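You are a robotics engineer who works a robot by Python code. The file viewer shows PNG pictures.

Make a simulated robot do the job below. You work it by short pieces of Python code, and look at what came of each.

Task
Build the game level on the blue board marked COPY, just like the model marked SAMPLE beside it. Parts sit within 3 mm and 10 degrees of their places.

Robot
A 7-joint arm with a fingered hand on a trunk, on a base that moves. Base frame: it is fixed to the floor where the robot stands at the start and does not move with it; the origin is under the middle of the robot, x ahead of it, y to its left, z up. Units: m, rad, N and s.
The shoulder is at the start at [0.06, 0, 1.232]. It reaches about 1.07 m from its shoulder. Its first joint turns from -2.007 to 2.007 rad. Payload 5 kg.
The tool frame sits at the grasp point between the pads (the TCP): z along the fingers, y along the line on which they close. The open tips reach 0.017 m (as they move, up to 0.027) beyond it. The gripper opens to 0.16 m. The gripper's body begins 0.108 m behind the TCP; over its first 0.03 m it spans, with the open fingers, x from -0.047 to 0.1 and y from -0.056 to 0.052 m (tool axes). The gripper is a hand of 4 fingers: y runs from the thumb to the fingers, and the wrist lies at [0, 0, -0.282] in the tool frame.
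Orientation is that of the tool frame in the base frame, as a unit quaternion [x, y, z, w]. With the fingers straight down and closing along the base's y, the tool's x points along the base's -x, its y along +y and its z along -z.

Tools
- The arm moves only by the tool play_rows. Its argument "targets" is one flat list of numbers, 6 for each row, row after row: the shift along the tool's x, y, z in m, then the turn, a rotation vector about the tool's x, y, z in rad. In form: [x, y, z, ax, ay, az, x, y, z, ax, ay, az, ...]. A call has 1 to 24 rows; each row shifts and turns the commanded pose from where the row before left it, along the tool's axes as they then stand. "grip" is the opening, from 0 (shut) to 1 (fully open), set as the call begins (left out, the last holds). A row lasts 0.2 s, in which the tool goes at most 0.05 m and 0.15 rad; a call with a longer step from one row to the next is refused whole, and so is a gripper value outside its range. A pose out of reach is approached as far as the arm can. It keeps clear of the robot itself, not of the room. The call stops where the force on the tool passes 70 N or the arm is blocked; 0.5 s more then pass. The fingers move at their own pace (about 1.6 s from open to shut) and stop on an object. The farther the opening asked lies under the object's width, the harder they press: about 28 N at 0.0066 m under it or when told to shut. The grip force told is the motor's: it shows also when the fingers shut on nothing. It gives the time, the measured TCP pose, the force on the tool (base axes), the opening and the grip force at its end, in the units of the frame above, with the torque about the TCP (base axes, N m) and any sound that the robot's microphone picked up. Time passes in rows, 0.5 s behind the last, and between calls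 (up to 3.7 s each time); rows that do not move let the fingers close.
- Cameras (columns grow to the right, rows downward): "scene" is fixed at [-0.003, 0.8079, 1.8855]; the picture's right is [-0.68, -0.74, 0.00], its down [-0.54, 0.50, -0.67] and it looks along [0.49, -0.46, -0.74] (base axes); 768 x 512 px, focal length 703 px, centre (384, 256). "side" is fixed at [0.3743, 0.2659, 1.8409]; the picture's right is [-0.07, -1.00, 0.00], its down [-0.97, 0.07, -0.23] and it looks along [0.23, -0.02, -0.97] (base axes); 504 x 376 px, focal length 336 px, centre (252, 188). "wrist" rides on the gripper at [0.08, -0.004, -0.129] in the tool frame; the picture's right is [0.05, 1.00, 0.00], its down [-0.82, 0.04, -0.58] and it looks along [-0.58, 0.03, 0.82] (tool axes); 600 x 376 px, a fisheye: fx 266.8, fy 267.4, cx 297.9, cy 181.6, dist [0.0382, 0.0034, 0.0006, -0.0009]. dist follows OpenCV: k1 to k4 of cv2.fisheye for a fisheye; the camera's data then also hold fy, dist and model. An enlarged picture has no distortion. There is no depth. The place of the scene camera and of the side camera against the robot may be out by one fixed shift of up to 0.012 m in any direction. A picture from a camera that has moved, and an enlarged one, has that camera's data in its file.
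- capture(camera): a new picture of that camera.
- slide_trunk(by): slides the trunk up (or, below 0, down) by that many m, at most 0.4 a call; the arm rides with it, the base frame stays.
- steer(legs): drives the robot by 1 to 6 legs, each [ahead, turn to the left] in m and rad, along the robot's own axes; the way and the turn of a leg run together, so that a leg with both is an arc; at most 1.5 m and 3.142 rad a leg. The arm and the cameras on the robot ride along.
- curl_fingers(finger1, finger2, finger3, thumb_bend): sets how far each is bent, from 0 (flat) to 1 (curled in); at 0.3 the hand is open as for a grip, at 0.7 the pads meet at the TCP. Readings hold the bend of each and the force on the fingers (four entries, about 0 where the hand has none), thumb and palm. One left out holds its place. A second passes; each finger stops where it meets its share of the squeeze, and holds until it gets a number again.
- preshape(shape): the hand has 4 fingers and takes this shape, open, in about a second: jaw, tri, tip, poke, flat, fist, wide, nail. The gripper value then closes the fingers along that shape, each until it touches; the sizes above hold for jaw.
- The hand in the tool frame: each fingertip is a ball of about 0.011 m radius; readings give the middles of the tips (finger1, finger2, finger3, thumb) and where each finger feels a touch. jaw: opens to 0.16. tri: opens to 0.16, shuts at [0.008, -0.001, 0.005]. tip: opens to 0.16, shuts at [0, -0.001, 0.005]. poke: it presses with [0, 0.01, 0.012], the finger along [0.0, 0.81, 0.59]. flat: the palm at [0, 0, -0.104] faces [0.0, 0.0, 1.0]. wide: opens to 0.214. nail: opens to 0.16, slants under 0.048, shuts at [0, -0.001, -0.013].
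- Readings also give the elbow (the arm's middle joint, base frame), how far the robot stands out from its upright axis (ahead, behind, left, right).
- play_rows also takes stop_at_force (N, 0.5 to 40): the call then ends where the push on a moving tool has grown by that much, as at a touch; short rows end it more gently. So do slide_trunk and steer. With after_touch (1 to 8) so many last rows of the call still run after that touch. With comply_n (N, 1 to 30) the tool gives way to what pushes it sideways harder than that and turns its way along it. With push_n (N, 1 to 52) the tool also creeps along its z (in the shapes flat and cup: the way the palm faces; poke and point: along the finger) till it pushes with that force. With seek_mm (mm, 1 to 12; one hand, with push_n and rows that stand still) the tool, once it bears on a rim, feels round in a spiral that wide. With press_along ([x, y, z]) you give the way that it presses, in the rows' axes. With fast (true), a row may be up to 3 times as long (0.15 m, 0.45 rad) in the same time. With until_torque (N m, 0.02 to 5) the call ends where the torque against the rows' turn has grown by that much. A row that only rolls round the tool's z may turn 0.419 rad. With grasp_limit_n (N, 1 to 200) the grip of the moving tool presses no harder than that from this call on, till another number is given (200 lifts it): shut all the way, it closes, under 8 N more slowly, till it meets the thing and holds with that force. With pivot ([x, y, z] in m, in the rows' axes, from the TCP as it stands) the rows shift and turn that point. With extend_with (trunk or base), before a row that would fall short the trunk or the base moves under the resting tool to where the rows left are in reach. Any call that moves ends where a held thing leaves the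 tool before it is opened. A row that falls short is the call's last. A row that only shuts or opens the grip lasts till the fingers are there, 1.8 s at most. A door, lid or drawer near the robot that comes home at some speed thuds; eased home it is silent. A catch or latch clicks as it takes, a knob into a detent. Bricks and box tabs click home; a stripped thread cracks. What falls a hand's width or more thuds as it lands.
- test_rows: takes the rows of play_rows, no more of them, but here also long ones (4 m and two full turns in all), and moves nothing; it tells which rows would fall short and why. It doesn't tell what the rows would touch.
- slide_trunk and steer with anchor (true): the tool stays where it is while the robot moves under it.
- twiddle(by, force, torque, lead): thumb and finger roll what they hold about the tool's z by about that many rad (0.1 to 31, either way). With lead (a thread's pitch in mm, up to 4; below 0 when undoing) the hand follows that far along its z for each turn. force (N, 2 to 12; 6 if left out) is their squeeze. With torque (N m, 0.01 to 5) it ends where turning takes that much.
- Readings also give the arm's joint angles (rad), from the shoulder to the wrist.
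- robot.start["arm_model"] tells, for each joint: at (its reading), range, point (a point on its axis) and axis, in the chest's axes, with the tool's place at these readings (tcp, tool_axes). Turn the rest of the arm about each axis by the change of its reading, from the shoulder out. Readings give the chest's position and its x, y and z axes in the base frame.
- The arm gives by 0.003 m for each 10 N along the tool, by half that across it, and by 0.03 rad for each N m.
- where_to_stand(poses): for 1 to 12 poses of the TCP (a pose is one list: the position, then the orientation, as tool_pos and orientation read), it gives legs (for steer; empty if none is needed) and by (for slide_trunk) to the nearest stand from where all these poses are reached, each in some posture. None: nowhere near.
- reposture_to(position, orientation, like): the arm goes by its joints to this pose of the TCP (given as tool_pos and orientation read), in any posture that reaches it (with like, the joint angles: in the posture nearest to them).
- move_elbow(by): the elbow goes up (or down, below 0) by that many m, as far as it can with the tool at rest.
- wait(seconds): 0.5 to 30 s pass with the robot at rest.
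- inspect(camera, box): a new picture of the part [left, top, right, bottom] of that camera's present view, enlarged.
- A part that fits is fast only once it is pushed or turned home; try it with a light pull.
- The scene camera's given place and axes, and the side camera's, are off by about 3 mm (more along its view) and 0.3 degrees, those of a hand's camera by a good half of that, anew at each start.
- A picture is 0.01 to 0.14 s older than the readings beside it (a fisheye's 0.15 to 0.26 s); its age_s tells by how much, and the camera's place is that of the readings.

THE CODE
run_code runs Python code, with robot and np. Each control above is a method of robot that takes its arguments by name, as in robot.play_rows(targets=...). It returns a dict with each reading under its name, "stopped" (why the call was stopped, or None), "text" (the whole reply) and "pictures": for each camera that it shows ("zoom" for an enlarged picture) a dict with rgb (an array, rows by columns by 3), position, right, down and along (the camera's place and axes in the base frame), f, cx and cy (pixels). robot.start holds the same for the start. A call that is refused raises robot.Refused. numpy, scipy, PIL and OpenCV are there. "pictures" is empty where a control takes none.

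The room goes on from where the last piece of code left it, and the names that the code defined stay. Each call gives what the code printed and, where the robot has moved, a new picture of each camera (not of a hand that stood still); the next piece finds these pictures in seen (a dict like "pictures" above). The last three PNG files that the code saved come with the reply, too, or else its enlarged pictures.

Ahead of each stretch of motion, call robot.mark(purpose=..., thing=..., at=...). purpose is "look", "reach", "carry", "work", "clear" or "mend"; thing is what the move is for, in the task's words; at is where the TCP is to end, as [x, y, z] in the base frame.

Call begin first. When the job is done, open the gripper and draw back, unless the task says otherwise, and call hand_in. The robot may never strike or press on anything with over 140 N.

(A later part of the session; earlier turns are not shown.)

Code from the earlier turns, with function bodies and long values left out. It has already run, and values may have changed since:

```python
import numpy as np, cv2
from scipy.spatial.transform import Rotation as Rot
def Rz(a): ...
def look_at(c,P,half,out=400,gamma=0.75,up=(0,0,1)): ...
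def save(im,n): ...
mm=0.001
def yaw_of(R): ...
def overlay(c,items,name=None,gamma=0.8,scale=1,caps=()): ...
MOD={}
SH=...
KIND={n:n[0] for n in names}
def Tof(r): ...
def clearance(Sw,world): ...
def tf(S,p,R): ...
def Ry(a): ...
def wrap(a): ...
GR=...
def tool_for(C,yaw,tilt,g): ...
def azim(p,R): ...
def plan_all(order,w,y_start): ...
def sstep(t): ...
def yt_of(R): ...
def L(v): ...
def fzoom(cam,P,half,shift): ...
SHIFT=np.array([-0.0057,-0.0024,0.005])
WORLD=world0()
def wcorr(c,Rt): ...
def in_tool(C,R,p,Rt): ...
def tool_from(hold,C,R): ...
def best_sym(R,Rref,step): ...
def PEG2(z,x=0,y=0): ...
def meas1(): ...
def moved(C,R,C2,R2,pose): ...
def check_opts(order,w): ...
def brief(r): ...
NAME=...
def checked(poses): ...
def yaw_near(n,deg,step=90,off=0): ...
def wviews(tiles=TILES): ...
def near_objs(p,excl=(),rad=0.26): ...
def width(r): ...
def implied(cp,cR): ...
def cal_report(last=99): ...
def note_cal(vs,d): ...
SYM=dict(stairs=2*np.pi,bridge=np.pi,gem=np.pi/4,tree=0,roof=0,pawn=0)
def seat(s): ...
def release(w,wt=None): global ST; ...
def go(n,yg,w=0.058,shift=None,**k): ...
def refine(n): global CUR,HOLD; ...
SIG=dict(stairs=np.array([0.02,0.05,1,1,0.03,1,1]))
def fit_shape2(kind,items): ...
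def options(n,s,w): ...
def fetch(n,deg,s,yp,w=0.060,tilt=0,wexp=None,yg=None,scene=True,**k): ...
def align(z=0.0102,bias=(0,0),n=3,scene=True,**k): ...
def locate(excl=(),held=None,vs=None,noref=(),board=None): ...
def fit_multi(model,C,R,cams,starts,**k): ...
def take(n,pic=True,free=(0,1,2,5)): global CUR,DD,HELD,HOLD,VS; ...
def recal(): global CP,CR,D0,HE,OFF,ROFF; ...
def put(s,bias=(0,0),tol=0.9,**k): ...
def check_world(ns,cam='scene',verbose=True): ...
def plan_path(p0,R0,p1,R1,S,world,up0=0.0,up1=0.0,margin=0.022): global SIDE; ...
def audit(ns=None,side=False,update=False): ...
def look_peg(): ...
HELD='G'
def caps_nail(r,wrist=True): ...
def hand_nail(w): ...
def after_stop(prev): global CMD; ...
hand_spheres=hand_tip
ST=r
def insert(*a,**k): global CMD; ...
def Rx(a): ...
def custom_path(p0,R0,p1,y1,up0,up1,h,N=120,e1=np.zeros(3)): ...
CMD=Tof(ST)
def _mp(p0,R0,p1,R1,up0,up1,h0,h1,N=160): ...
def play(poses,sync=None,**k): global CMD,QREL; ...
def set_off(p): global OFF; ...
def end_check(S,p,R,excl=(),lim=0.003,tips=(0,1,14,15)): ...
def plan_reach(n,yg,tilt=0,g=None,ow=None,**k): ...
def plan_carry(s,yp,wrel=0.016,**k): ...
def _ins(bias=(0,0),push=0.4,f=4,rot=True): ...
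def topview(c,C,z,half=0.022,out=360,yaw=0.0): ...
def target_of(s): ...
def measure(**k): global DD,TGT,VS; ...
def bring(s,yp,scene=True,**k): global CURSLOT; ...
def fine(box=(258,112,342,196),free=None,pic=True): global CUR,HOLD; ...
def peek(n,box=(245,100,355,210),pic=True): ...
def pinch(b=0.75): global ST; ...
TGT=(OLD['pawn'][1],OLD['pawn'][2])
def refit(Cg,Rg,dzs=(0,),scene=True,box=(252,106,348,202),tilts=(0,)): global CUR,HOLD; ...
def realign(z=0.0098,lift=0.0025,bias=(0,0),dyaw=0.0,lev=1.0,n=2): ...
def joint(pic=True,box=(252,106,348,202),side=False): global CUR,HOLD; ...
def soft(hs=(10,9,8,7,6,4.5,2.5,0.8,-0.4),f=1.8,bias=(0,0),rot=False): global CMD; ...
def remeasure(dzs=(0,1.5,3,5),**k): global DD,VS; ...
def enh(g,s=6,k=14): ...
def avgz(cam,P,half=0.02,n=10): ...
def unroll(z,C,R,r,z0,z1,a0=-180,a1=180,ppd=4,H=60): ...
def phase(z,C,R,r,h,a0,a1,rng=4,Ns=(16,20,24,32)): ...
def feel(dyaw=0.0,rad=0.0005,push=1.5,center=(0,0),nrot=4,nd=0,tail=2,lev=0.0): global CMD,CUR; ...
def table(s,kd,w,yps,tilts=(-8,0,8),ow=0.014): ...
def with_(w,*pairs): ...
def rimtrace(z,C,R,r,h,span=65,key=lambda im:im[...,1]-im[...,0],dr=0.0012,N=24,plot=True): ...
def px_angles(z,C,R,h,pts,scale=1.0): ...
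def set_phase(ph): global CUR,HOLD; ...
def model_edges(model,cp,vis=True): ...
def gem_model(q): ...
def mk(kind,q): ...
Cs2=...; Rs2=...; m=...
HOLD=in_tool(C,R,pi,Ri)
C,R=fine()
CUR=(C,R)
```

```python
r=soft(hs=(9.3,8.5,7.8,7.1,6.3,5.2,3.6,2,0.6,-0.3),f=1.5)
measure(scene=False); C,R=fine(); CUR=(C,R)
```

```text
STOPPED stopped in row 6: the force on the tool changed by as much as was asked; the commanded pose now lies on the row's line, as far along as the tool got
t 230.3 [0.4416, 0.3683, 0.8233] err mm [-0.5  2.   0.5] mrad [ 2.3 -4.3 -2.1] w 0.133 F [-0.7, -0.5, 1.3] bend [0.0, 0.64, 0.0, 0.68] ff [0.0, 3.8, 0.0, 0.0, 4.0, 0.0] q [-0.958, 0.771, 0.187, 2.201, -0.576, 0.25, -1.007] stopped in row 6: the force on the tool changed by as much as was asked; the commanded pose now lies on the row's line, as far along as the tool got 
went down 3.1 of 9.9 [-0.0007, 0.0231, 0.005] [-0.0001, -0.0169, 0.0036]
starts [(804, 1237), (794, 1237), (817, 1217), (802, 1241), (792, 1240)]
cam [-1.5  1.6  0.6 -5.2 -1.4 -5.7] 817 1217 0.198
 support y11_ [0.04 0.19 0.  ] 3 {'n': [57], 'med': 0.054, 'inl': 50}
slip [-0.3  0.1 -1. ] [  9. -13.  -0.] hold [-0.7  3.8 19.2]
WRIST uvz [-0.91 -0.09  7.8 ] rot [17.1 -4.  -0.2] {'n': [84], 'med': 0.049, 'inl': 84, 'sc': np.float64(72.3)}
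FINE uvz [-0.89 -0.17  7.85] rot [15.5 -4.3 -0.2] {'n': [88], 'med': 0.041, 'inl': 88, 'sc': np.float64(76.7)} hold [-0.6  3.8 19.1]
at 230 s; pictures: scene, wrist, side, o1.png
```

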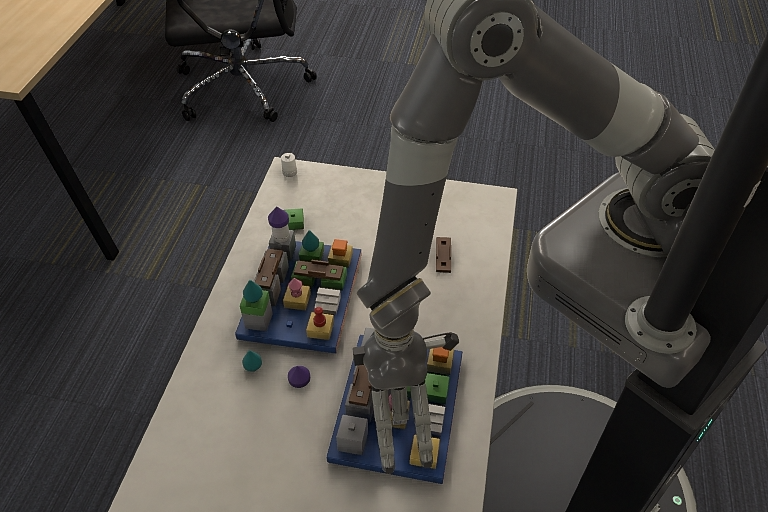

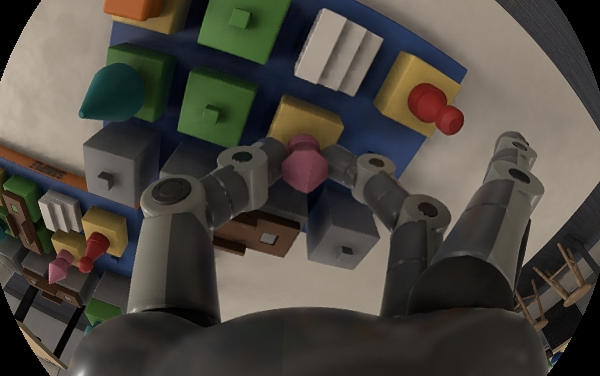

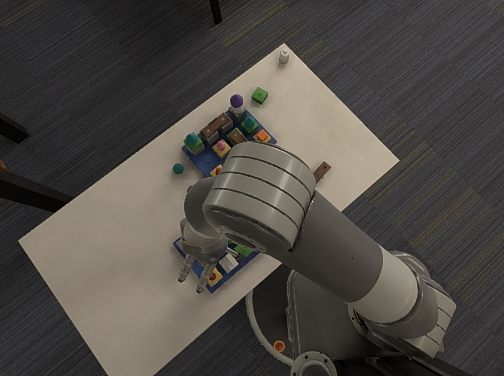

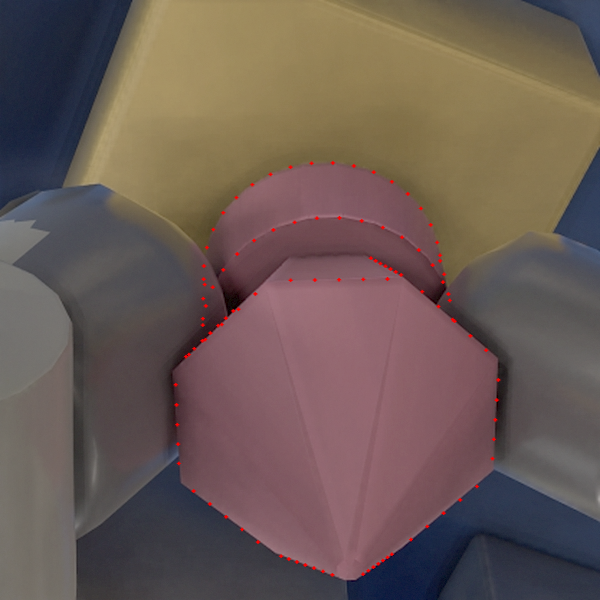

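```python
robot.mark(purpose='work',thing=NAME['gem'],at=L(CMD[0]))
dz=feel(0,center=(0.9,0.15),nrot=2,lev=1.0)
measure(scene=False); C,R=fine(); CUR=(C,R)
```

```text
yaw 146 SANK 1.1 err mm [ 0.1 -0.   0.5] mrad [ 0.3 -0.8 -1.1] [1.2, -0.6, 3.0] [0.0, 0.0, -0.01] [-0.0007, 0.0231, 0.005] [-0.0001, -0.0169, 0.0036] 
starts [(817, 1240), (819, 1235), (804, 1249), (823, 1238), (813, 1244)]
cam [-0.4  1.3  1.5 -5.2  0.2 -4.9] 823 1238 0.172
 support y11_ [ 0.15 -0.02  0.  ] -5 {'n': [57], 'med': 0.044, 'inl': 51}
slip [-0.3  0.2 -0. ] [ -9. -16.  -1.] hold [-1.   3.9 19.2]
WRIST uvz [-0.06  0.16  7.54] rot [ 9.2 14.3 -1.2] {'n': [83], 'med': 0.051, 'inl': 79, 'sc': np.float64(65.4)}
FINE uvz [-0.07  0.05  7.67] rot [ 8.7 16.1 -1.2] {'n': [85], 'med': 0.05, 'inl': 84, 'sc': np.float64(71.3)} hold [-0.9  4.  19.1]
at 231 s; pictures: scene, wrist, side, o1.png
```

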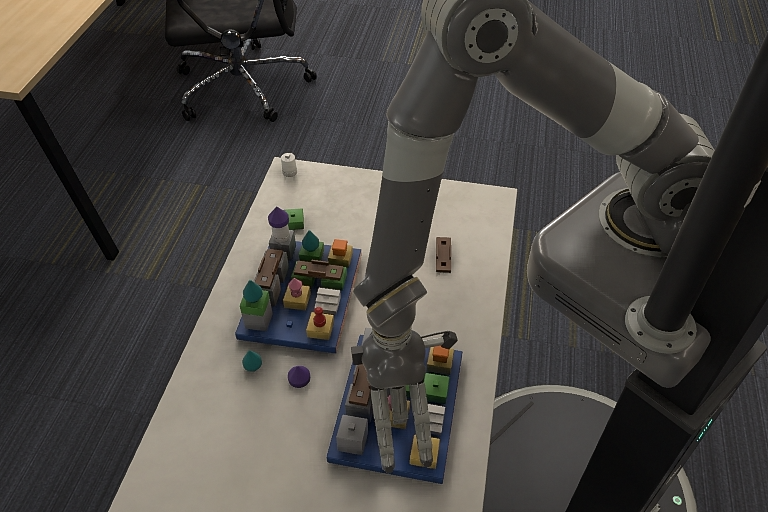

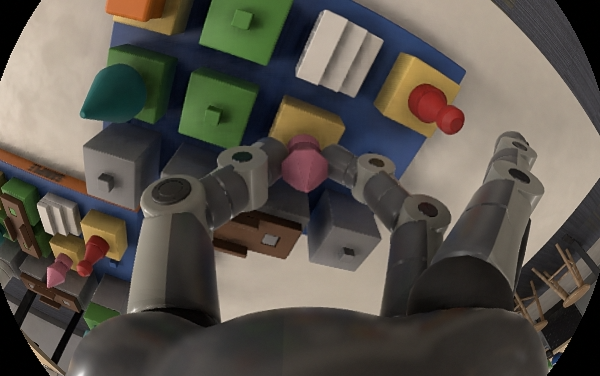

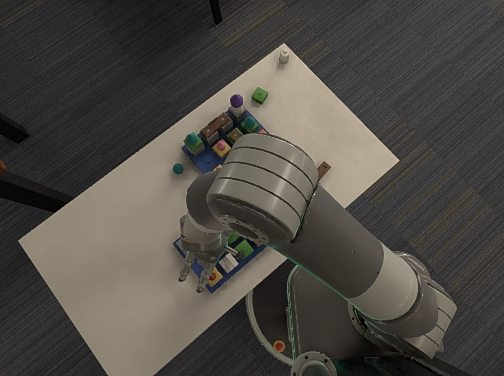

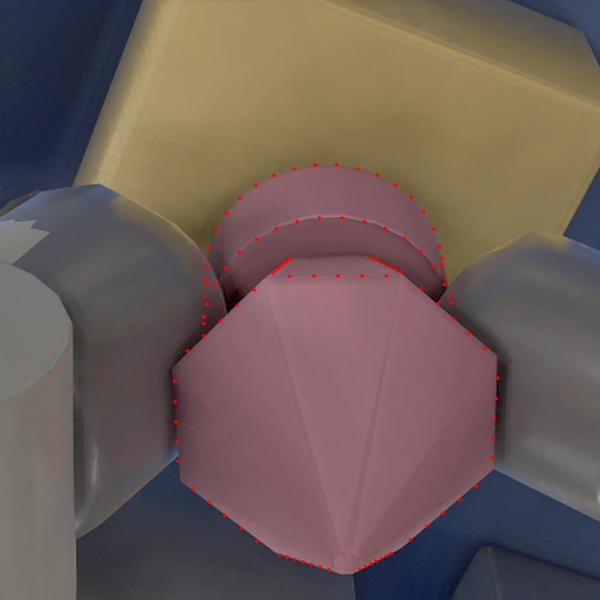

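```python
C,R=CUR; Cs,Rs=TGT
print(ST['fingertips'])
for dy in (-45,-43,-41,-39):
    o=[]
    for h in (0,2,4,8):
        Rn=Rz(np.radians(dy))@Rs; pt,Rtt=tool_from(HOLD,Cs+[0,0,h*mm],Rn)
        S=hand_spheres(0.040)[0]; S=tf(S,pt,Rtt); S[[0,1,14,15],2]+=0.005; c=clearance(S,WORLD); o.append('%.1f %s %d'%(c[0]*1000,c[1],c[2]))
    print(dy,round(np.degrees(yt_of(Rtt)[0]),1),(yt_of(Rtt)[1]*1000).round(),o)
print(hand_spheres(0.04)[0][28:66].round(4))
```

```text
[[0.03, 0.1257, -0.0172], [-0.0007, 0.0231, 0.005], [-0.03, 0.1269, -0.017], [-0.0001, -0.0169, 0.0036]]
-45 100.4 [-18.  47.  -0.] ['-2.7 k20_ 40', '-1.5 k20_ 40', '-0.0 k20_ 40', '3.2 k20_ 40']
-43 102.4 [-18.  47.  -0.] ['-0.4 k20_ 40', '0.6 k20_ 40', '1.9 k20_ 40', '4.8 k20_ 40']
-41 104.4 [-18.  47.  -0.] ['1.9 k20_ 40', '2.8 k20_ 40', '3.9 k20_ 40', '6.5 k20_ 40']
-39 106.4 [-18.  47.  -0.] ['3.7 k20_ 41', '5.0 k20_ 40', '5.9 k20_ 40', '8.3 k20_ 40']
[[ 0.03    0.122  -0.01    0.013 ]
 [ 0.03    0.1141 -0.0191  0.0133]
 [ 0.03    0.1062 -0.0282  0.0135]
 [ 0.03    0.0983 -0.0373  0.0138]
 [ 0.03    0.0904 -0.0464  0.0141]
 [ 0.03    0.0825 -0.0555  0.0144]
 [ 0.03    0.0745 -0.0645  0.0146]
 [ 0.03    0.0666 -0.0736  0.0149]
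 [ 0.03    0.0587 -0.0827  0.0152]
 [ 0.03    0.0508 -0.0918  0.0155]
 [ 0.03    0.0429 -0.1009  0.0157]
 [ 0.03    0.035  -0.11    0.016 ]
 [-0.03    0.122  -0.01    0.013 ]
 [-0.03    0.1141 -0.0191  0.0133]
 [-0.03    0.1062 -0.0282  0.0135]
 [-0.03    0.0983 -0.0373  0.0138]
 [-0.03    0.0904 -0.0464  0.0141]
 [-0.03    0.0825 -0.0555  0.0144]
 [-0.03    0.0745 -0.0645  0.0146]
 [-0.03    0.0666 -0.0736  0.0149]
 [-0.03    0.0587 -0.0827  0.0152]
 [-0.03    0.0508 -0.0918  0.0155]
 [-0.03    0.0429 -0.1009  0.0157]
 [-0.03    0.035  -0.11    0.016 ]
 [-0.02   -0.026  -0.135   0.032 ]
 [-0.02   -0.026  -0.17    0.032 ]
 [-0.02    0.     -0.135   0.032 ]
 [-0.02    0.     -0.17    0.032 ]
 [-0.02    0.026  -0.135   0.032 ]
 [-0.02    0.026  -0.17    0.032 ]
 [ 0.02   -0.026  -0.135   0.032 ]
 [ 0.02   -0.026  -0.17    0.032 ]
 [ 0.02    0.     -0.135   0.032 ]
 [ 0.02    0.     -0.17    0.032 ]
 [ 0.02    0.026  -0.135   0.032 ]
 [ 0.02    0.026  -0.17    0.032 ]
 [ 0.088  -0.004  -0.135   0.026 ]
 [ 0.06   -0.004  -0.145   0.02  ]]
at 231 s; pictures: none, as the robot has not moved
```

```python
def twist(dyaw,z=0.0097,n=7,bias=(0,0),lev=1.0):
    "ease off the peg and turn the held part about its own axis"
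    global TGT
    C,R=CUR; Cs,Rs=TGT; Rc=WORLD['CB'][2]; tv=np.cross(R[:,2],[0,0,1.])*lev; poses=[]; Ce=Cs+Rc@np.array([bias[0]*mm,bias[1]*mm,z])
    for i in range(n):
        s=sstep((i+1)/n); u=min(1,(i+1)/1.5); poses.append(moved(C,R,C+(Ce-C)*u,Rz(dyaw*s)@Rot.from_rotvec(tv*s).as_matrix()@R,CMD))
    checked(poses); r=play(poses+[poses[-1]]*3,test=False); brief(r)
    TGT=(Cs,best_sym(Rs,Rz(dyaw)@R,SYM.get(HELD,np.pi/2))); return r
robot.mark(purpose='work',thing=NAME['gem'],at=L(CMD[0]+[0,0,0.002]))
r=twist(np.radians(-43),n=8)
measure(scene=False); joint()
```

```text
t 233.6 [0.4391, 0.3643, 0.8255] err mm [-0.4  0.1  1.7] mrad [3.2 0.2 6.1] w 0.133 F [0.09, 0.19, -0.14] bend [0.0, 0.64, 0.0, 0.68] ff [0.1, 4.1, 0.0, 0.0, 4.2, 0.0] q [-1.0, 0.759, 0.126, 2.213, -0.248, 0.215, -0.569]  
starts [(737, 1119), (728, 1118), (759, 1098), (737, 1115), (545, 913)]
cam [-0.5  1.8  0.3 -1.3 -0.7 -1.9] 759 1098 0.145
 support y11_ [-0.42 -0.45  0.  ] 6 {'n': [47], 'med': 0.033, 'inl': 53}
slip [ 0.1 -0.1  0.1] [ 1. 10.  0.] hold [-0.9  3.9 19.3]
WRIST uvz [-0.56 -0.37  9.06] rot [-3.5  4.8 42.6] {'n': [82], 'med': 0.038, 'inl': 79, 'sc': np.float64(67.8)}
  scene [0.19 0.01 0.03] 47 50
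JOINT uvz [-0.6  -0.38  9.06] rot [-2.6  6.  42.7] {'n': [88], 'med': 0.046, 'inl': 85, 'sc': np.float64(70.9)} [np.float64(70.6), np.float64(70.9), np.float64(70.7), np.float64(70.7), np.float64(70.6)] hold [-0.8  3.9 19.3]
at 234 s; pictures: scene, wrist, side, o1.png
```

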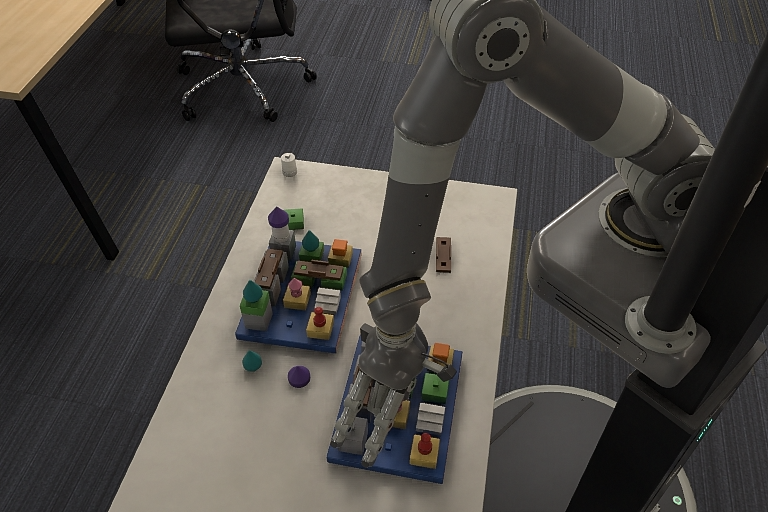

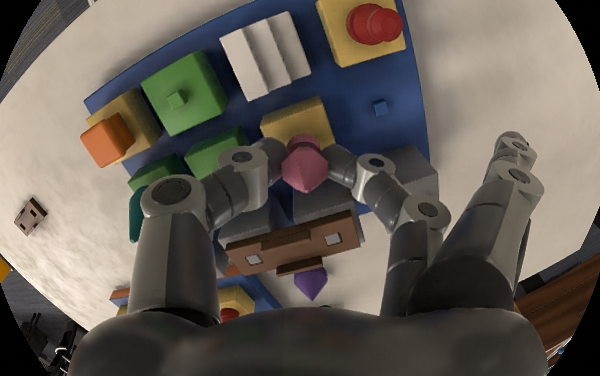

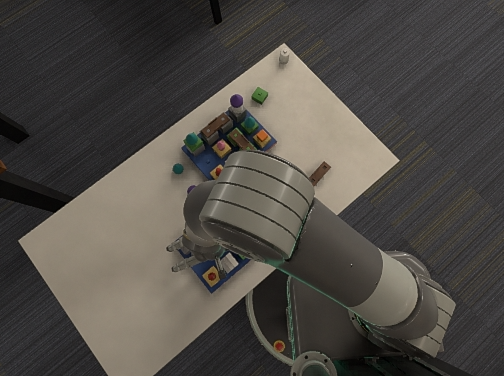

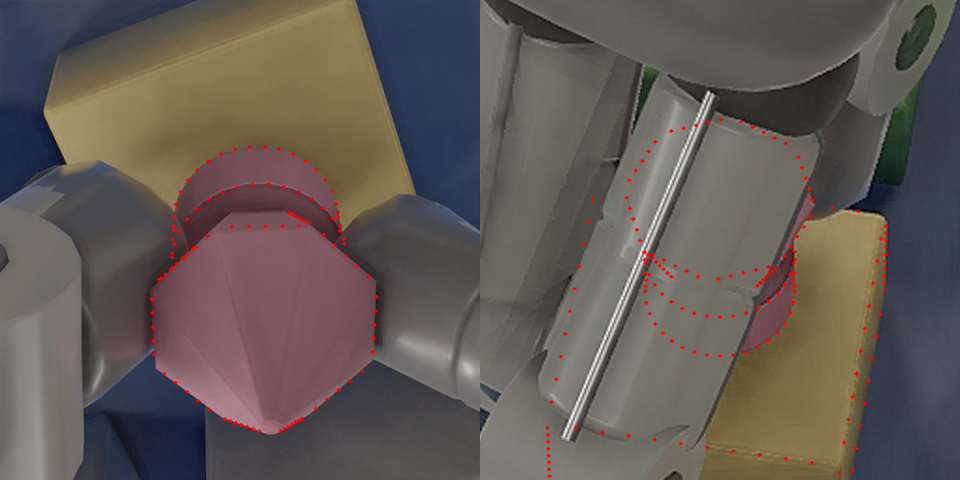

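```python
robot.mark(purpose='carry',thing=NAME['gem'],at=L(tool_from(HOLD,*TGT)[0]))
r=soft(hs=(8.9,8.4,7.8,7.1,6.3,5.2,3.6,2,0.8,0.0),f=1.5,bias=(0.3,0))
measure(scene=False); C,R=fine(); CUR=(C,R)
```

```text
STOPPED stopped in row 7: the force on the tool changed by as much as was asked; the commanded pose now lies on the row's line, as far along as the tool got
t 235.5 [0.4397, 0.3643, 0.8215] err mm [-0.6  0.6  1.7] mrad [3.2 0.2 6.1] w 0.133 F [0.3, -0.6, -0.8] bend [0.0, 0.64, 0.0, 0.68] ff [0.0, 4.3, 0.0, 0.1, 4.2, 0.0] q [-1.002, 0.768, 0.122, 2.211, -0.248, 0.208, -0.567] stopped in row 7: the force on the tool changed by as much as was asked; the commanded pose now lies on the row's line, as far along as the tool got 
went down 4.0 of 9.1 [-0.0007, 0.0231, 0.005] [-0.0001, -0.0169, 0.0036]
starts [(805, 1108), (809, 1112), (851, 1081)]
cam [-0.6  1.7  1.2 -2.9 -3.1  0.9] 851 1081 0.111
 support y11_ [-0.11 -0.18  0.  ] 7 {'n': [47], 'med': 0.024, 'inl': 53}
slip [-0.3  0.  -0.1] [ -2. -20.  -1.] hold [-1.2  3.9 19.1]
WRIST uvz [0.07 0.07 6.05] rot [15.6 -0.4 43.2] {'n': [82], 'med': 0.04, 'inl': 80, 'sc': np.float64(68.7)}
FINE uvz [ 0.09 -0.01  6.17] rot [15.3 -2.3 43.2] {'n': [87], 'med': 0.04, 'inl': 86, 'sc': np.float64(73.9)} hold [-1.1  3.9 19. ]
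at 236 s; pictures: scene, wrist, side, o1.png
```

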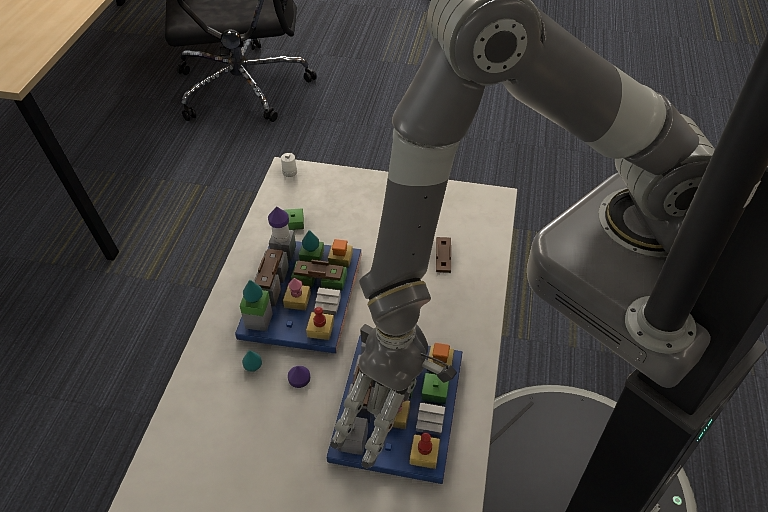

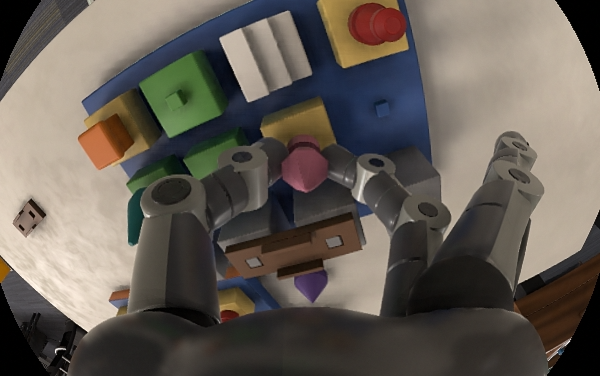

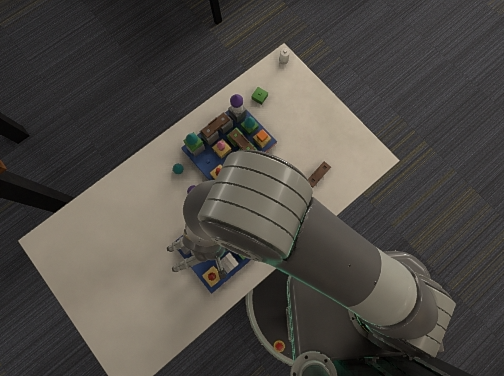

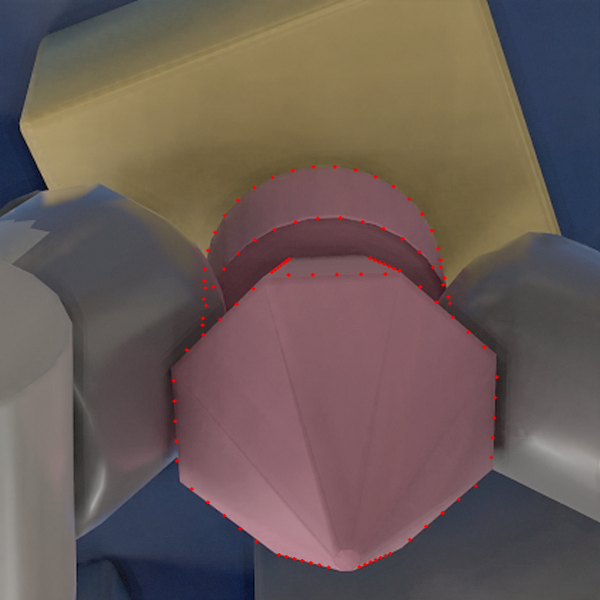

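```python
r=soft(hs=(5,3.6,2.2,1.0,0.1),f=2.5)
print(r['finger forces'],r.get('touch'))
measure(scene=False); C,R=fine(); CUR=(C,R)
```

```text
STOPPED stopped in row 6: the force on the tool changed by as much as was asked; the commanded pose now lies on the row's line, as far along as the tool got
t 237.3 [0.4391, 0.3644, 0.8161] err mm [-1.2  0.7  1.7] mrad [3.1 0.2 4.2] w 0.133 F [0.6, -0.9, 1.3] bend [0.0, 0.64, 0.0, 0.68] ff [0.0, 4.0, 0.0, 0.1, 5.6, 0.1] q [-1.005, 0.784, 0.117, 2.204, -0.246, 0.197, -0.562] stopped in row 6: the force on the tool changed by as much as was asked; the commanded pose now lies on the row's line, as far along as the tool got 
went down 5.4 of 6.2 [-0.0007, 0.0231, 0.005] [-0.0001, -0.0169, 0.0036]
[0.0, 4.0, 0.0, 0.1, 5.6, 0.1] [None, [-0.0003, 0.015, 0.0032], None, [-0.0012, -0.0089, 0.008]]
starts [(785, 1040), (787, 1040), (784, 1030), (781, 1036), (785, 1038)]
cam [ 0.1  0.7  0.1 -3.   0.  -2.6] 787 1040 0.132
 support y11_ [-0.05  0.04  0.  ] 1 {'n': [48], 'med': 0.021, 'inl': 54}
slip [ 0.1 -0.2  0. ] [8. 4. 0.] hold [-1.1  3.7 19.2]
WRIST uvz [0.17 0.06 0.17] rot [ 6.4 -6.5 43.5] {'n': [82], 'med': 0.045, 'inl': 77, 'sc': np.float64(64.2)}
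FINE uvz [0.13 0.07 0.38] rot [11.8 -6.8 43.5] {'n': [80], 'med': 0.057, 'inl': 80, 'sc': np.float64(64.5)} hold [-1.1  3.8 19. ]
at 237 s; pictures: scene, wrist, side, o1.png
```

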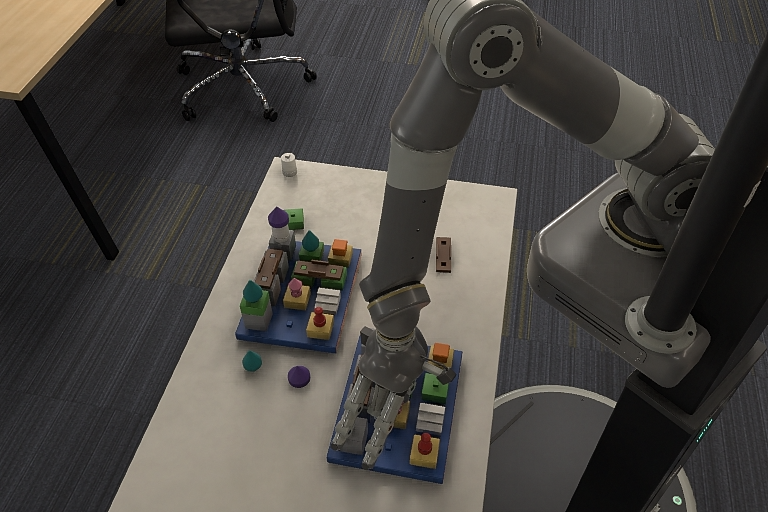

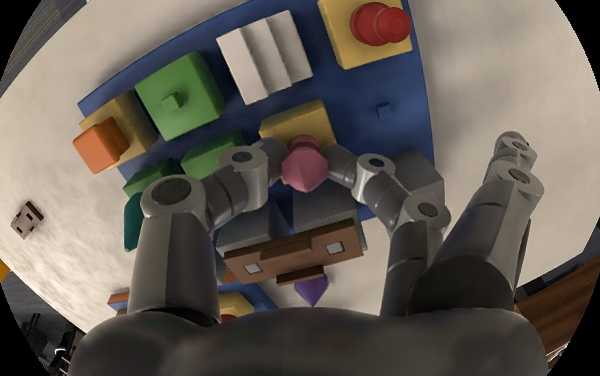

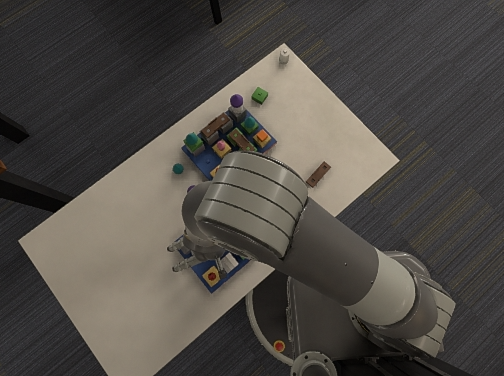

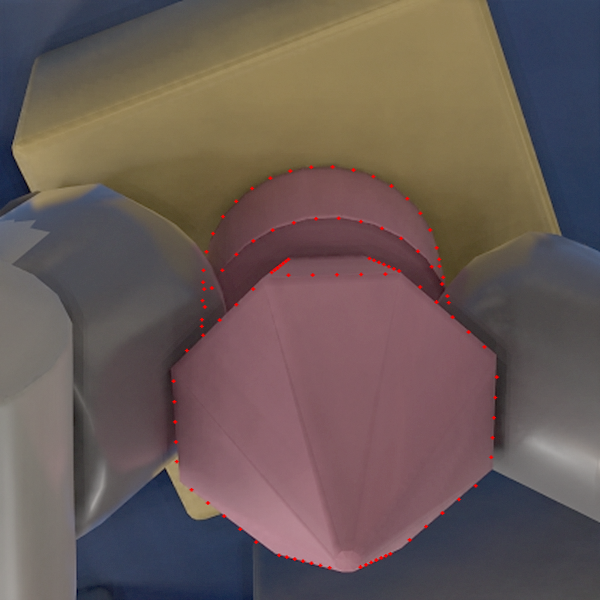

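```python
seat('gem')
for x in options('G1','g20',WORLD): print('yg %.0f yp %.0f tilt %d'%(np.degrees(x['yg']),np.degrees(x['yp']),x['tilt']),'c1 %.0f %s'%(x['c1'][0]*1000,x['c1'][1]),'c2 %.0f %s'%(x['c2'][0]*1000,x['c2'][1]))
_=plan_all([('G1','g20'),('tree2','t20'),('tower','tower'),('roof','roof'),('b1','bf')],WORLD,np.radians(103))
_=plan_all([('tower','tower'),('roof','roof'),('G1','g20'),('tree2','t20'),('b1','bf')],WORLD,np.radians(103))
for w_ in (0.044,0.05,0.06):
    S=tf(hand_spheres(w_)[0],*Tof(ST)); S[[0,1,14,15],2]+=0.005; print(w_,clearance(S[:28],{a:b for a,b in WORLD.items() if a!='gem_'}))
```

```text
yg -36 yp -54 tilt 0 c1 4 S_k23 c2 5 bb_
yg -36 yp 36 tilt 0 c1 4 S_k23 c2 18 k20_
yg -36 yp 126 tilt 0 c1 4 S_k23 c2 6 bb_
yg -36 yp 216 tilt 0 c1 4 S_k23 c2 16 pawn_
yg -126 yp 216 tilt 0 c1 17 S_roof c2 16 pawn_
yg -126 yp -54 tilt 0 c1 17 S_roof c2 5 bb_
yg -126 yp 36 tilt 0 c1 17 S_roof c2 18 k20_
yg -126 yp 126 tilt 0 c1 17 S_roof c2 6 bb_
G1 g20 8 yg -36 yp 36 tilt 0 c1 4 S_k23 c2 18 k20_ q -52 -33
tree2 t20 168 yg 75 yp 81 tilt 0 c1 15 SB c2 11 g20_ q 26 12
tower tower 22 yg 79 yp 81 tilt -20 c1 151 SB c2 26 bb_ q 70 21
roof roof 189 yg 60 yp 51 tilt 0 c1 30 k22_ c2 19 tower_ q 9 4
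b1 bf 2 yg 44 yp -54 tilt 0 c1 45 SB c2 5 chest_ q 41 -114
8.981133515860662
tower tower 22 yg 79 yp 81 tilt -20 c1 85 G1 c2 26 bb_ q 70 21
roof roof 168 yg 75 yp 21 tilt 0 c1 23 SB c2 19 tower_ q 24 -26
G1 g20 8 yg -36 yp 36 tilt 0 c1 4 S_k23 c2 18 k20_ q -52 -33
tree2 t20 168 yg 30 yp 36 tilt 0 c1 10 S_t20 c2 15 g20_ q -19 -33
b1 bf 2 yg 44 yp -54 tilt 0 c1 45 SB c2 5 chest_ q 41 -114
8.247403098284373
0.044 (np.float64(0.008359587334650694), 'g12_', np.int64(14))
0.05 (np.float64(0.007935397231906813), 'g12_', np.int64(14))
0.06 (np.float64(0.0077807110606911666), 'g12_', np.int64(14))
at 237 s; pictures: none, as the robot has not moved
```

```python
def ptable(n,w,ygs,tilts=(-16,-8,0,8,16),ow=0.016,g=None):
    wo={a:b for a,b in w.items() if a!=n}; g=g or GR[KIND[n]]
    for yg in ygs:
        o=[]
        for t in tilts:
            p2,R2=tool_for(w[n][1],np.radians(yg),np.radians(t),g); S=tf(hand_spheres(g[0]+ow)[0],p2,R2)
            c=clearance(S,wo); az,d=azim(p2,R2); o.append('%5.1f %-6s#%d %.3f'%(c[0]*1000,c[1],c[2],d))
        print('%6.1f'%yg,o,'q %.0f'%np.degrees(wrap(np.radians(yg)-az)))
ptable('G1',WORLD,[-126.3,-36.3,53.7,143.7],tilts=(-12,-6,0,6,12,18))
ptable('G1',WORLD,[-126.3,-36.3,53.7,143.7],tilts=(-12,-6,0,6,12,18),ow=0.010)
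print('peg'); ptable('G1',WORLD,[-126.3,-36.3,53.7,143.7],tilts=(-12,-6,0,6,12,18),g=GR['peg'])
print('place'); table('g20','G',WORLD,[-54,36,126],(-12,-6,0,6,12,18))
C=WORLD['G1'][1]
save(np.hstack([overlay(look_at(fzoom(c_,C+[0,0,0.02],0.13,SHIFT),C+[0,0,0.02],0.12,600,1.0),[WORLD[n] for n in('G1','S_k23','S_tower','S_roof','SB')],gamma=0.7) for c_ in('scene','side')]),'o1.png')
```

```text
-126.3 [' 45.7 S_roof#66 0.771', ' 31.5 S_roof#66 0.751', ' 17.2 S_roof#66 0.732', '  3.1 S_roof#66 0.715', '-10.4 S_roof#66 0.700', '-21.8 S_roof#66 0.687'] q -148
 -36.3 ['  1.1 S_k23 #22 0.781', '  2.8 S_k23 #22 0.756', '  4.4 S_k23 #22 0.732', '  5.9 S_k23 #22 0.710', '  7.4 S_k23 #22 0.689', '  9.5 S_k23 #22 0.671'] q -47
  53.7 ['-15.0 S_roof#64 0.700', ' -8.5 S_roof#64 0.715', '  2.2 S_roof#64 0.732', ' 15.9 S_roof#64 0.751', ' 30.7 S_roof#64 0.771', ' 45.8 S_roof#64 0.792'] q 43
 143.7 ['-28.4 S_k23 #41 0.689', '-29.3 S_k23 #42 0.710', '-28.0 S_k23 #42 0.732', '-26.2 S_k23 #41 0.756', '-25.6 S_k23 #41 0.781', '-22.9 S_k23 #41 0.806'] q 124
-126.3 [' 45.7 S_roof#66 0.771', ' 31.5 S_roof#66 0.751', ' 17.2 S_roof#66 0.732', '  3.1 S_roof#66 0.715', '-10.4 S_roof#66 0.700', '-21.8 S_roof#66 0.687'] q -148
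 -36.3 ['  1.4 S_k23 #22 0.781', '  3.0 S_k23 #22 0.756', '  4.7 S_k23 #22 0.732', '  6.2 S_k23 #22 0.710', '  7.7 S_k23 #22 0.689', '  9.8 S_k23 #22 0.671'] q -47
  53.7 ['-15.0 S_roof#64 0.700', ' -8.5 S_roof#64 0.715', '  2.2 S_roof#64 0.732', ' 15.9 S_roof#64 0.751', ' 30.7 S_roof#64 0.771', ' 45.8 S_roof#64 0.792'] q 43
 143.7 ['-28.4 S_k23 #41 0.689', '-29.3 S_k23 #42 0.710', '-28.0 S_k23 #42 0.732', '-26.2 S_k23 #41 0.756', '-25.6 S_k23 #41 0.781', '-22.9 S_k23 #41 0.806'] q 124
peg
-126.3 [' 56.7 S_roof#66 0.767', ' 42.8 S_roof#66 0.747', ' 28.5 S_roof#66 0.728', ' 14.4 S_roof#66 0.711', '  1.0 S_roof#66 0.696', '-10.5 S_roof#66 0.682'] q -148
 -36.3 ['  7.3 S_tower#22 0.776', '  9.3 S_tower#22 0.752', ' 11.9 S_tower#22 0.728', ' 15.0 S_tower#22 0.706', ' 16.2 S_k23 #22 0.685', ' 17.0 S_k23 #22 0.666'] q -47
  53.7 [' -3.7 S_roof#64 0.696', '  2.8 S_roof#64 0.711', ' 13.6 S_roof#64 0.728', ' 27.2 S_roof#64 0.747', ' 42.0 S_roof#64 0.767', ' 56.7 SB    #0 0.788'] q 43
 143.7 ['-21.9 S_tower#43 0.685', '-21.7 S_tower#43 0.706', '-22.6 S_k23 #41 0.728', '-25.9 S_k23 #41 0.752', '-25.6 S_k23 #41 0.776', '-24.1 S_k23 #41 0.802'] q 124
place
 -54.0 ['  4.2 bb_    0.553', '  4.2 bb_    0.527', '  4.2 bb_    0.501', '  4.2 bb_    0.477', '  4.2 bb_    0.455', '  4.2 bb_    0.435'] q -130
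  36.0 [' 17.3 k20_   0.537', ' 17.3 k20_   0.518', ' 17.3 k20_   0.501', ' 17.3 k20_   0.486', ' 17.3 k20_   0.474', ' 17.3 k20_   0.464'] q -23
 126.0 ['  5.1 bb_    0.455', '  5.1 bb_    0.477', '  5.1 bb_    0.501', '  5.1 bb_    0.527', '  5.1 bb_    0.553', '  5.0 bb_    0.579'] q 62
at 237 s; pictures: o1.png
```

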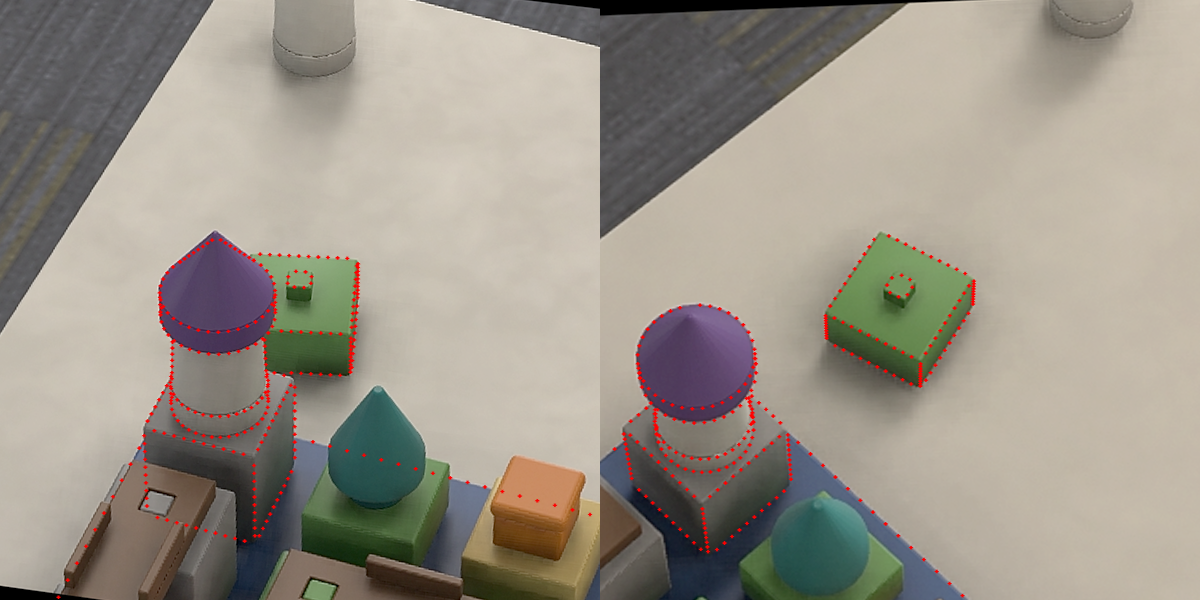

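```python
its=[]
for n in ('roof','S_roof'):
    C,R=WORLD[n][1:]; its.append([C,R,[fzoom(c_,C+[0,0,0.02],0.05,SHIFT) for c_ in (('scene','side') if n=='S_roof' else ('scene',))],[]])
save(np.hstack([overlay(look_at(c,it[0]+[0,0,0.015],0.04,500,1.0),[(MOD['roof'],it[0],it[1])],gamma=0.6) for it in its for c in it[2]]),'o1.png')
print(WORLD['S_roof'][1],WORLD['S_tower'][1])
```

```text
[0.8871 0.2749 0.8669] [0.8871 0.2749 0.8207]
at 237 s; pictures: o1.png
```

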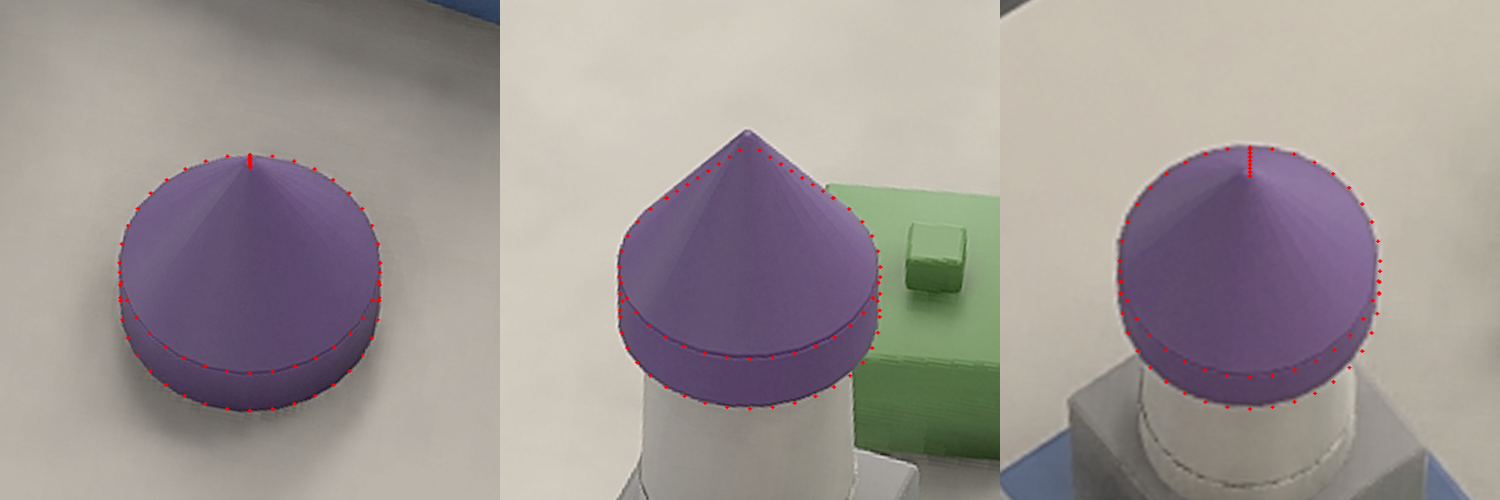

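```python
SH['roof']=[20.9,11.21,39.8]; SIG['roof']=np.array([0.3,0.4,1.0])
q,it=fit_shape2('roof',its); SH['roof']=list(q); MOD['roof']=mk('roof',q)
WORLD['roof']=(MOD['roof'],it[0][0],it[0][1]); WORLD['S_roof']=(MOD['roof'],it[1][0],it[1][1])
ptable('G1',WORLD,[53.7],tilts=(6,7,8,9))
CMD0=CMD; CMD=(CMD[0]+[0,0,0.0012],CMD[1])
try: poses,pg=go('G1',yaw_near('G1',54),w=0.060,tilt=8,g=(0.044,0.0185),up0=0.03,up1=0.03)
finally: CMD=CMD0
S=hand_spheres(0.06)[0]
print([(round(c[0]*1000),c[1]) for c in [clearance(tf(S,*P_),{a:b for a,b in WORLD.items() if a!='G1'}) for P_ in poses]])
```

```text
roof [20.9  11.21 39.8 ] -> [20.72 12.21 40.44] 0.5892324964129706
  53.7 [' 15.0 S_roof#64 0.751', ' 17.4 S_roof#64 0.754', ' 19.8 S_roof#64 0.758', ' 22.3 S_roof#64 0.761'] q 41
reach G1 h (0.14, 0.19, 0.05) rows 19 zmax 0.949 end clearance (np.float64(0.020396350210632953), 'S_roof')
[(4, 'k20_'), (17, 'gem_'), (30, 'gem_'), (52, 't13_'), (60, 't13_'), (83, 't13_'), (142, 'trunk'), (160, 'CB'), (92, 'S_t20'), (95, 'S_t20'), (68, 'S_roof'), (29, 'S_roof'), (29, 'S_roof'), (24, 'S_roof'), (45, 'S_roof'), (64, 'S_roof'), (38, 'S_roof'), (25, 'S_roof'), (20, 'S_roof')]
at 237 s; pictures: scene, wrist, side
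```

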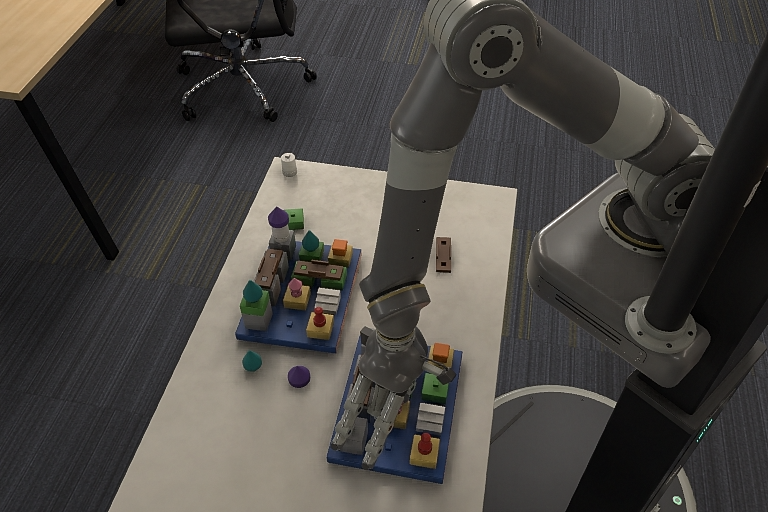

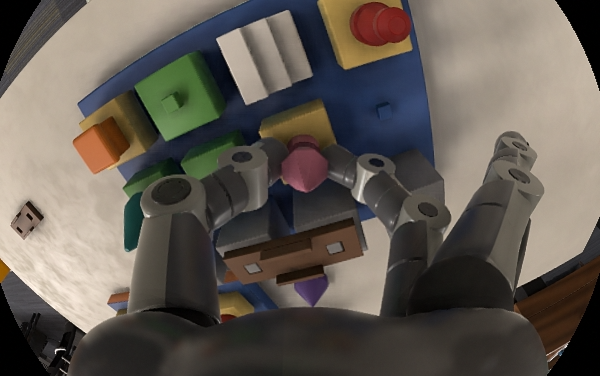

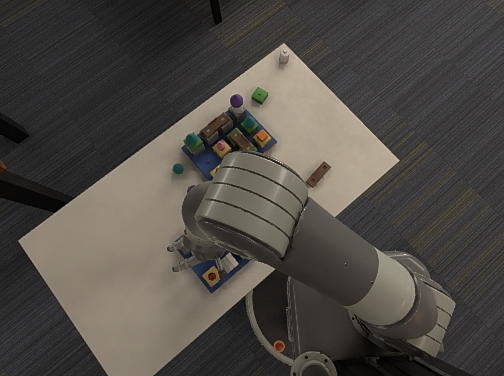

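```python
CMD0=CMD; CMD=(CMD[0]+[0,0,0.001],CMD[1])
try: poses,pg=go('G1',yaw_near('G1',54),w=0.060,tilt=8,g=(0.044,0.0185),up0=0.03,up1=0.03,margin=0.04)
finally: CMD=CMD0
cl=[clearance(tf(S,*P_),{a:b for a,b in WORLD.items() if a!='G1'}) for P_ in poses]; print([(round(c[0]*1000),c[1]) for c in cl])
assert min(c[0] for c in cl[2:-2])>0.028
robot.mark(purpose='clear',thing=NAME['gem'],at=L(CMD[0]+[0,0,0.03]))
r=play([(CMD[0]+[0,0,0.001],CMD[1])],test=False)
release(0.060)
robot.mark(purpose='reach',thing=NAME['G'],at=L(pg))
r=play(poses+[poses[-1]],test=False); brief(r); print(r.get('touch'))
q=peek('G1',box=(235,90,365,220))
_=audit(['gem_','y11_','k20_','pawn_'])
```

```text
reach G1 h (0.19, 0.25, 0.05) rows 20 zmax 0.989 end clearance (np.float64(0.020396350210632953), 'S_roof')
[(4, 'k20_'), (17, 'gem_'), (34, 'gem_'), (65, 'gem_'), (81, 't13_'), (115, 'bb_'), (137, 'trunk'), (158, 'trunk'), (189, 'trunk'), (200, 'SB'), (196, 'SB'), (75, 'S_roof'), (56, 'S_roof'), (43, 'S_roof'), (42, 'S_roof'), (55, 'S_roof'), (67, 'S_k23'), (39, 'S_roof'), (25, 'S_roof'), (20, 'S_roof')]
open [0.0002, 0.0382, 0.006] [0.0001, -0.0328, 0.0051] [0.0, 0.0, 0.1, 0.0, 0.1, 0.0]
  raw err mm [ 0.7  4.2 -0.1] mrad [3.8 2.2 6.5]
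t 243.5 [0.9619, 0.1965, 0.774] err mm [ 0.4  2.5 -0. ] mrad [2.3 1.3 3.9] w 0.1576 F [-0.5, -1.1, -0.3] bend [0.0, 0.55, 0.0, 0.55] ff [0.0, 0.0, 0.0, 0.0, 0.1, 0.1] q [-0.225, 1.45, 0.031, 0.714, -0.264, 1.265, -1.112]  
None
seen [-2.  -0.8 -1.5] {'n': [78], 'med': 0.052, 'inl': 75, 'sc': np.float64(63.8)} grasp point in tool [-1.  -4.5  7.1]
gem_ stored [-0.4 -0.1  0. ] seen [-0.5 -0.1  0. ] yaw 2.5 {'n': [99], 'med': 0.081, 'inl': 93}
y11_ stored [-0.5 -0.2  0. ] seen [-0.6 -0.   0. ] yaw 0.9 {'n': [79], 'med': 0.084, 'inl': 72}
k20_ stored [0.  0.1 0. ] seen [-0.3 -0.   0. ] yaw 0.1 {'n': [97], 'med': 0.036, 'inl': 90}
pawn_ stored [0.2 1.  0. ] seen [-0.4  0.2  0. ] yaw -37.0 {'n': [133], 'med': 0.121, 'inl': 113}
at 244 s; pictures: scene, wrist, side, o1.png
```

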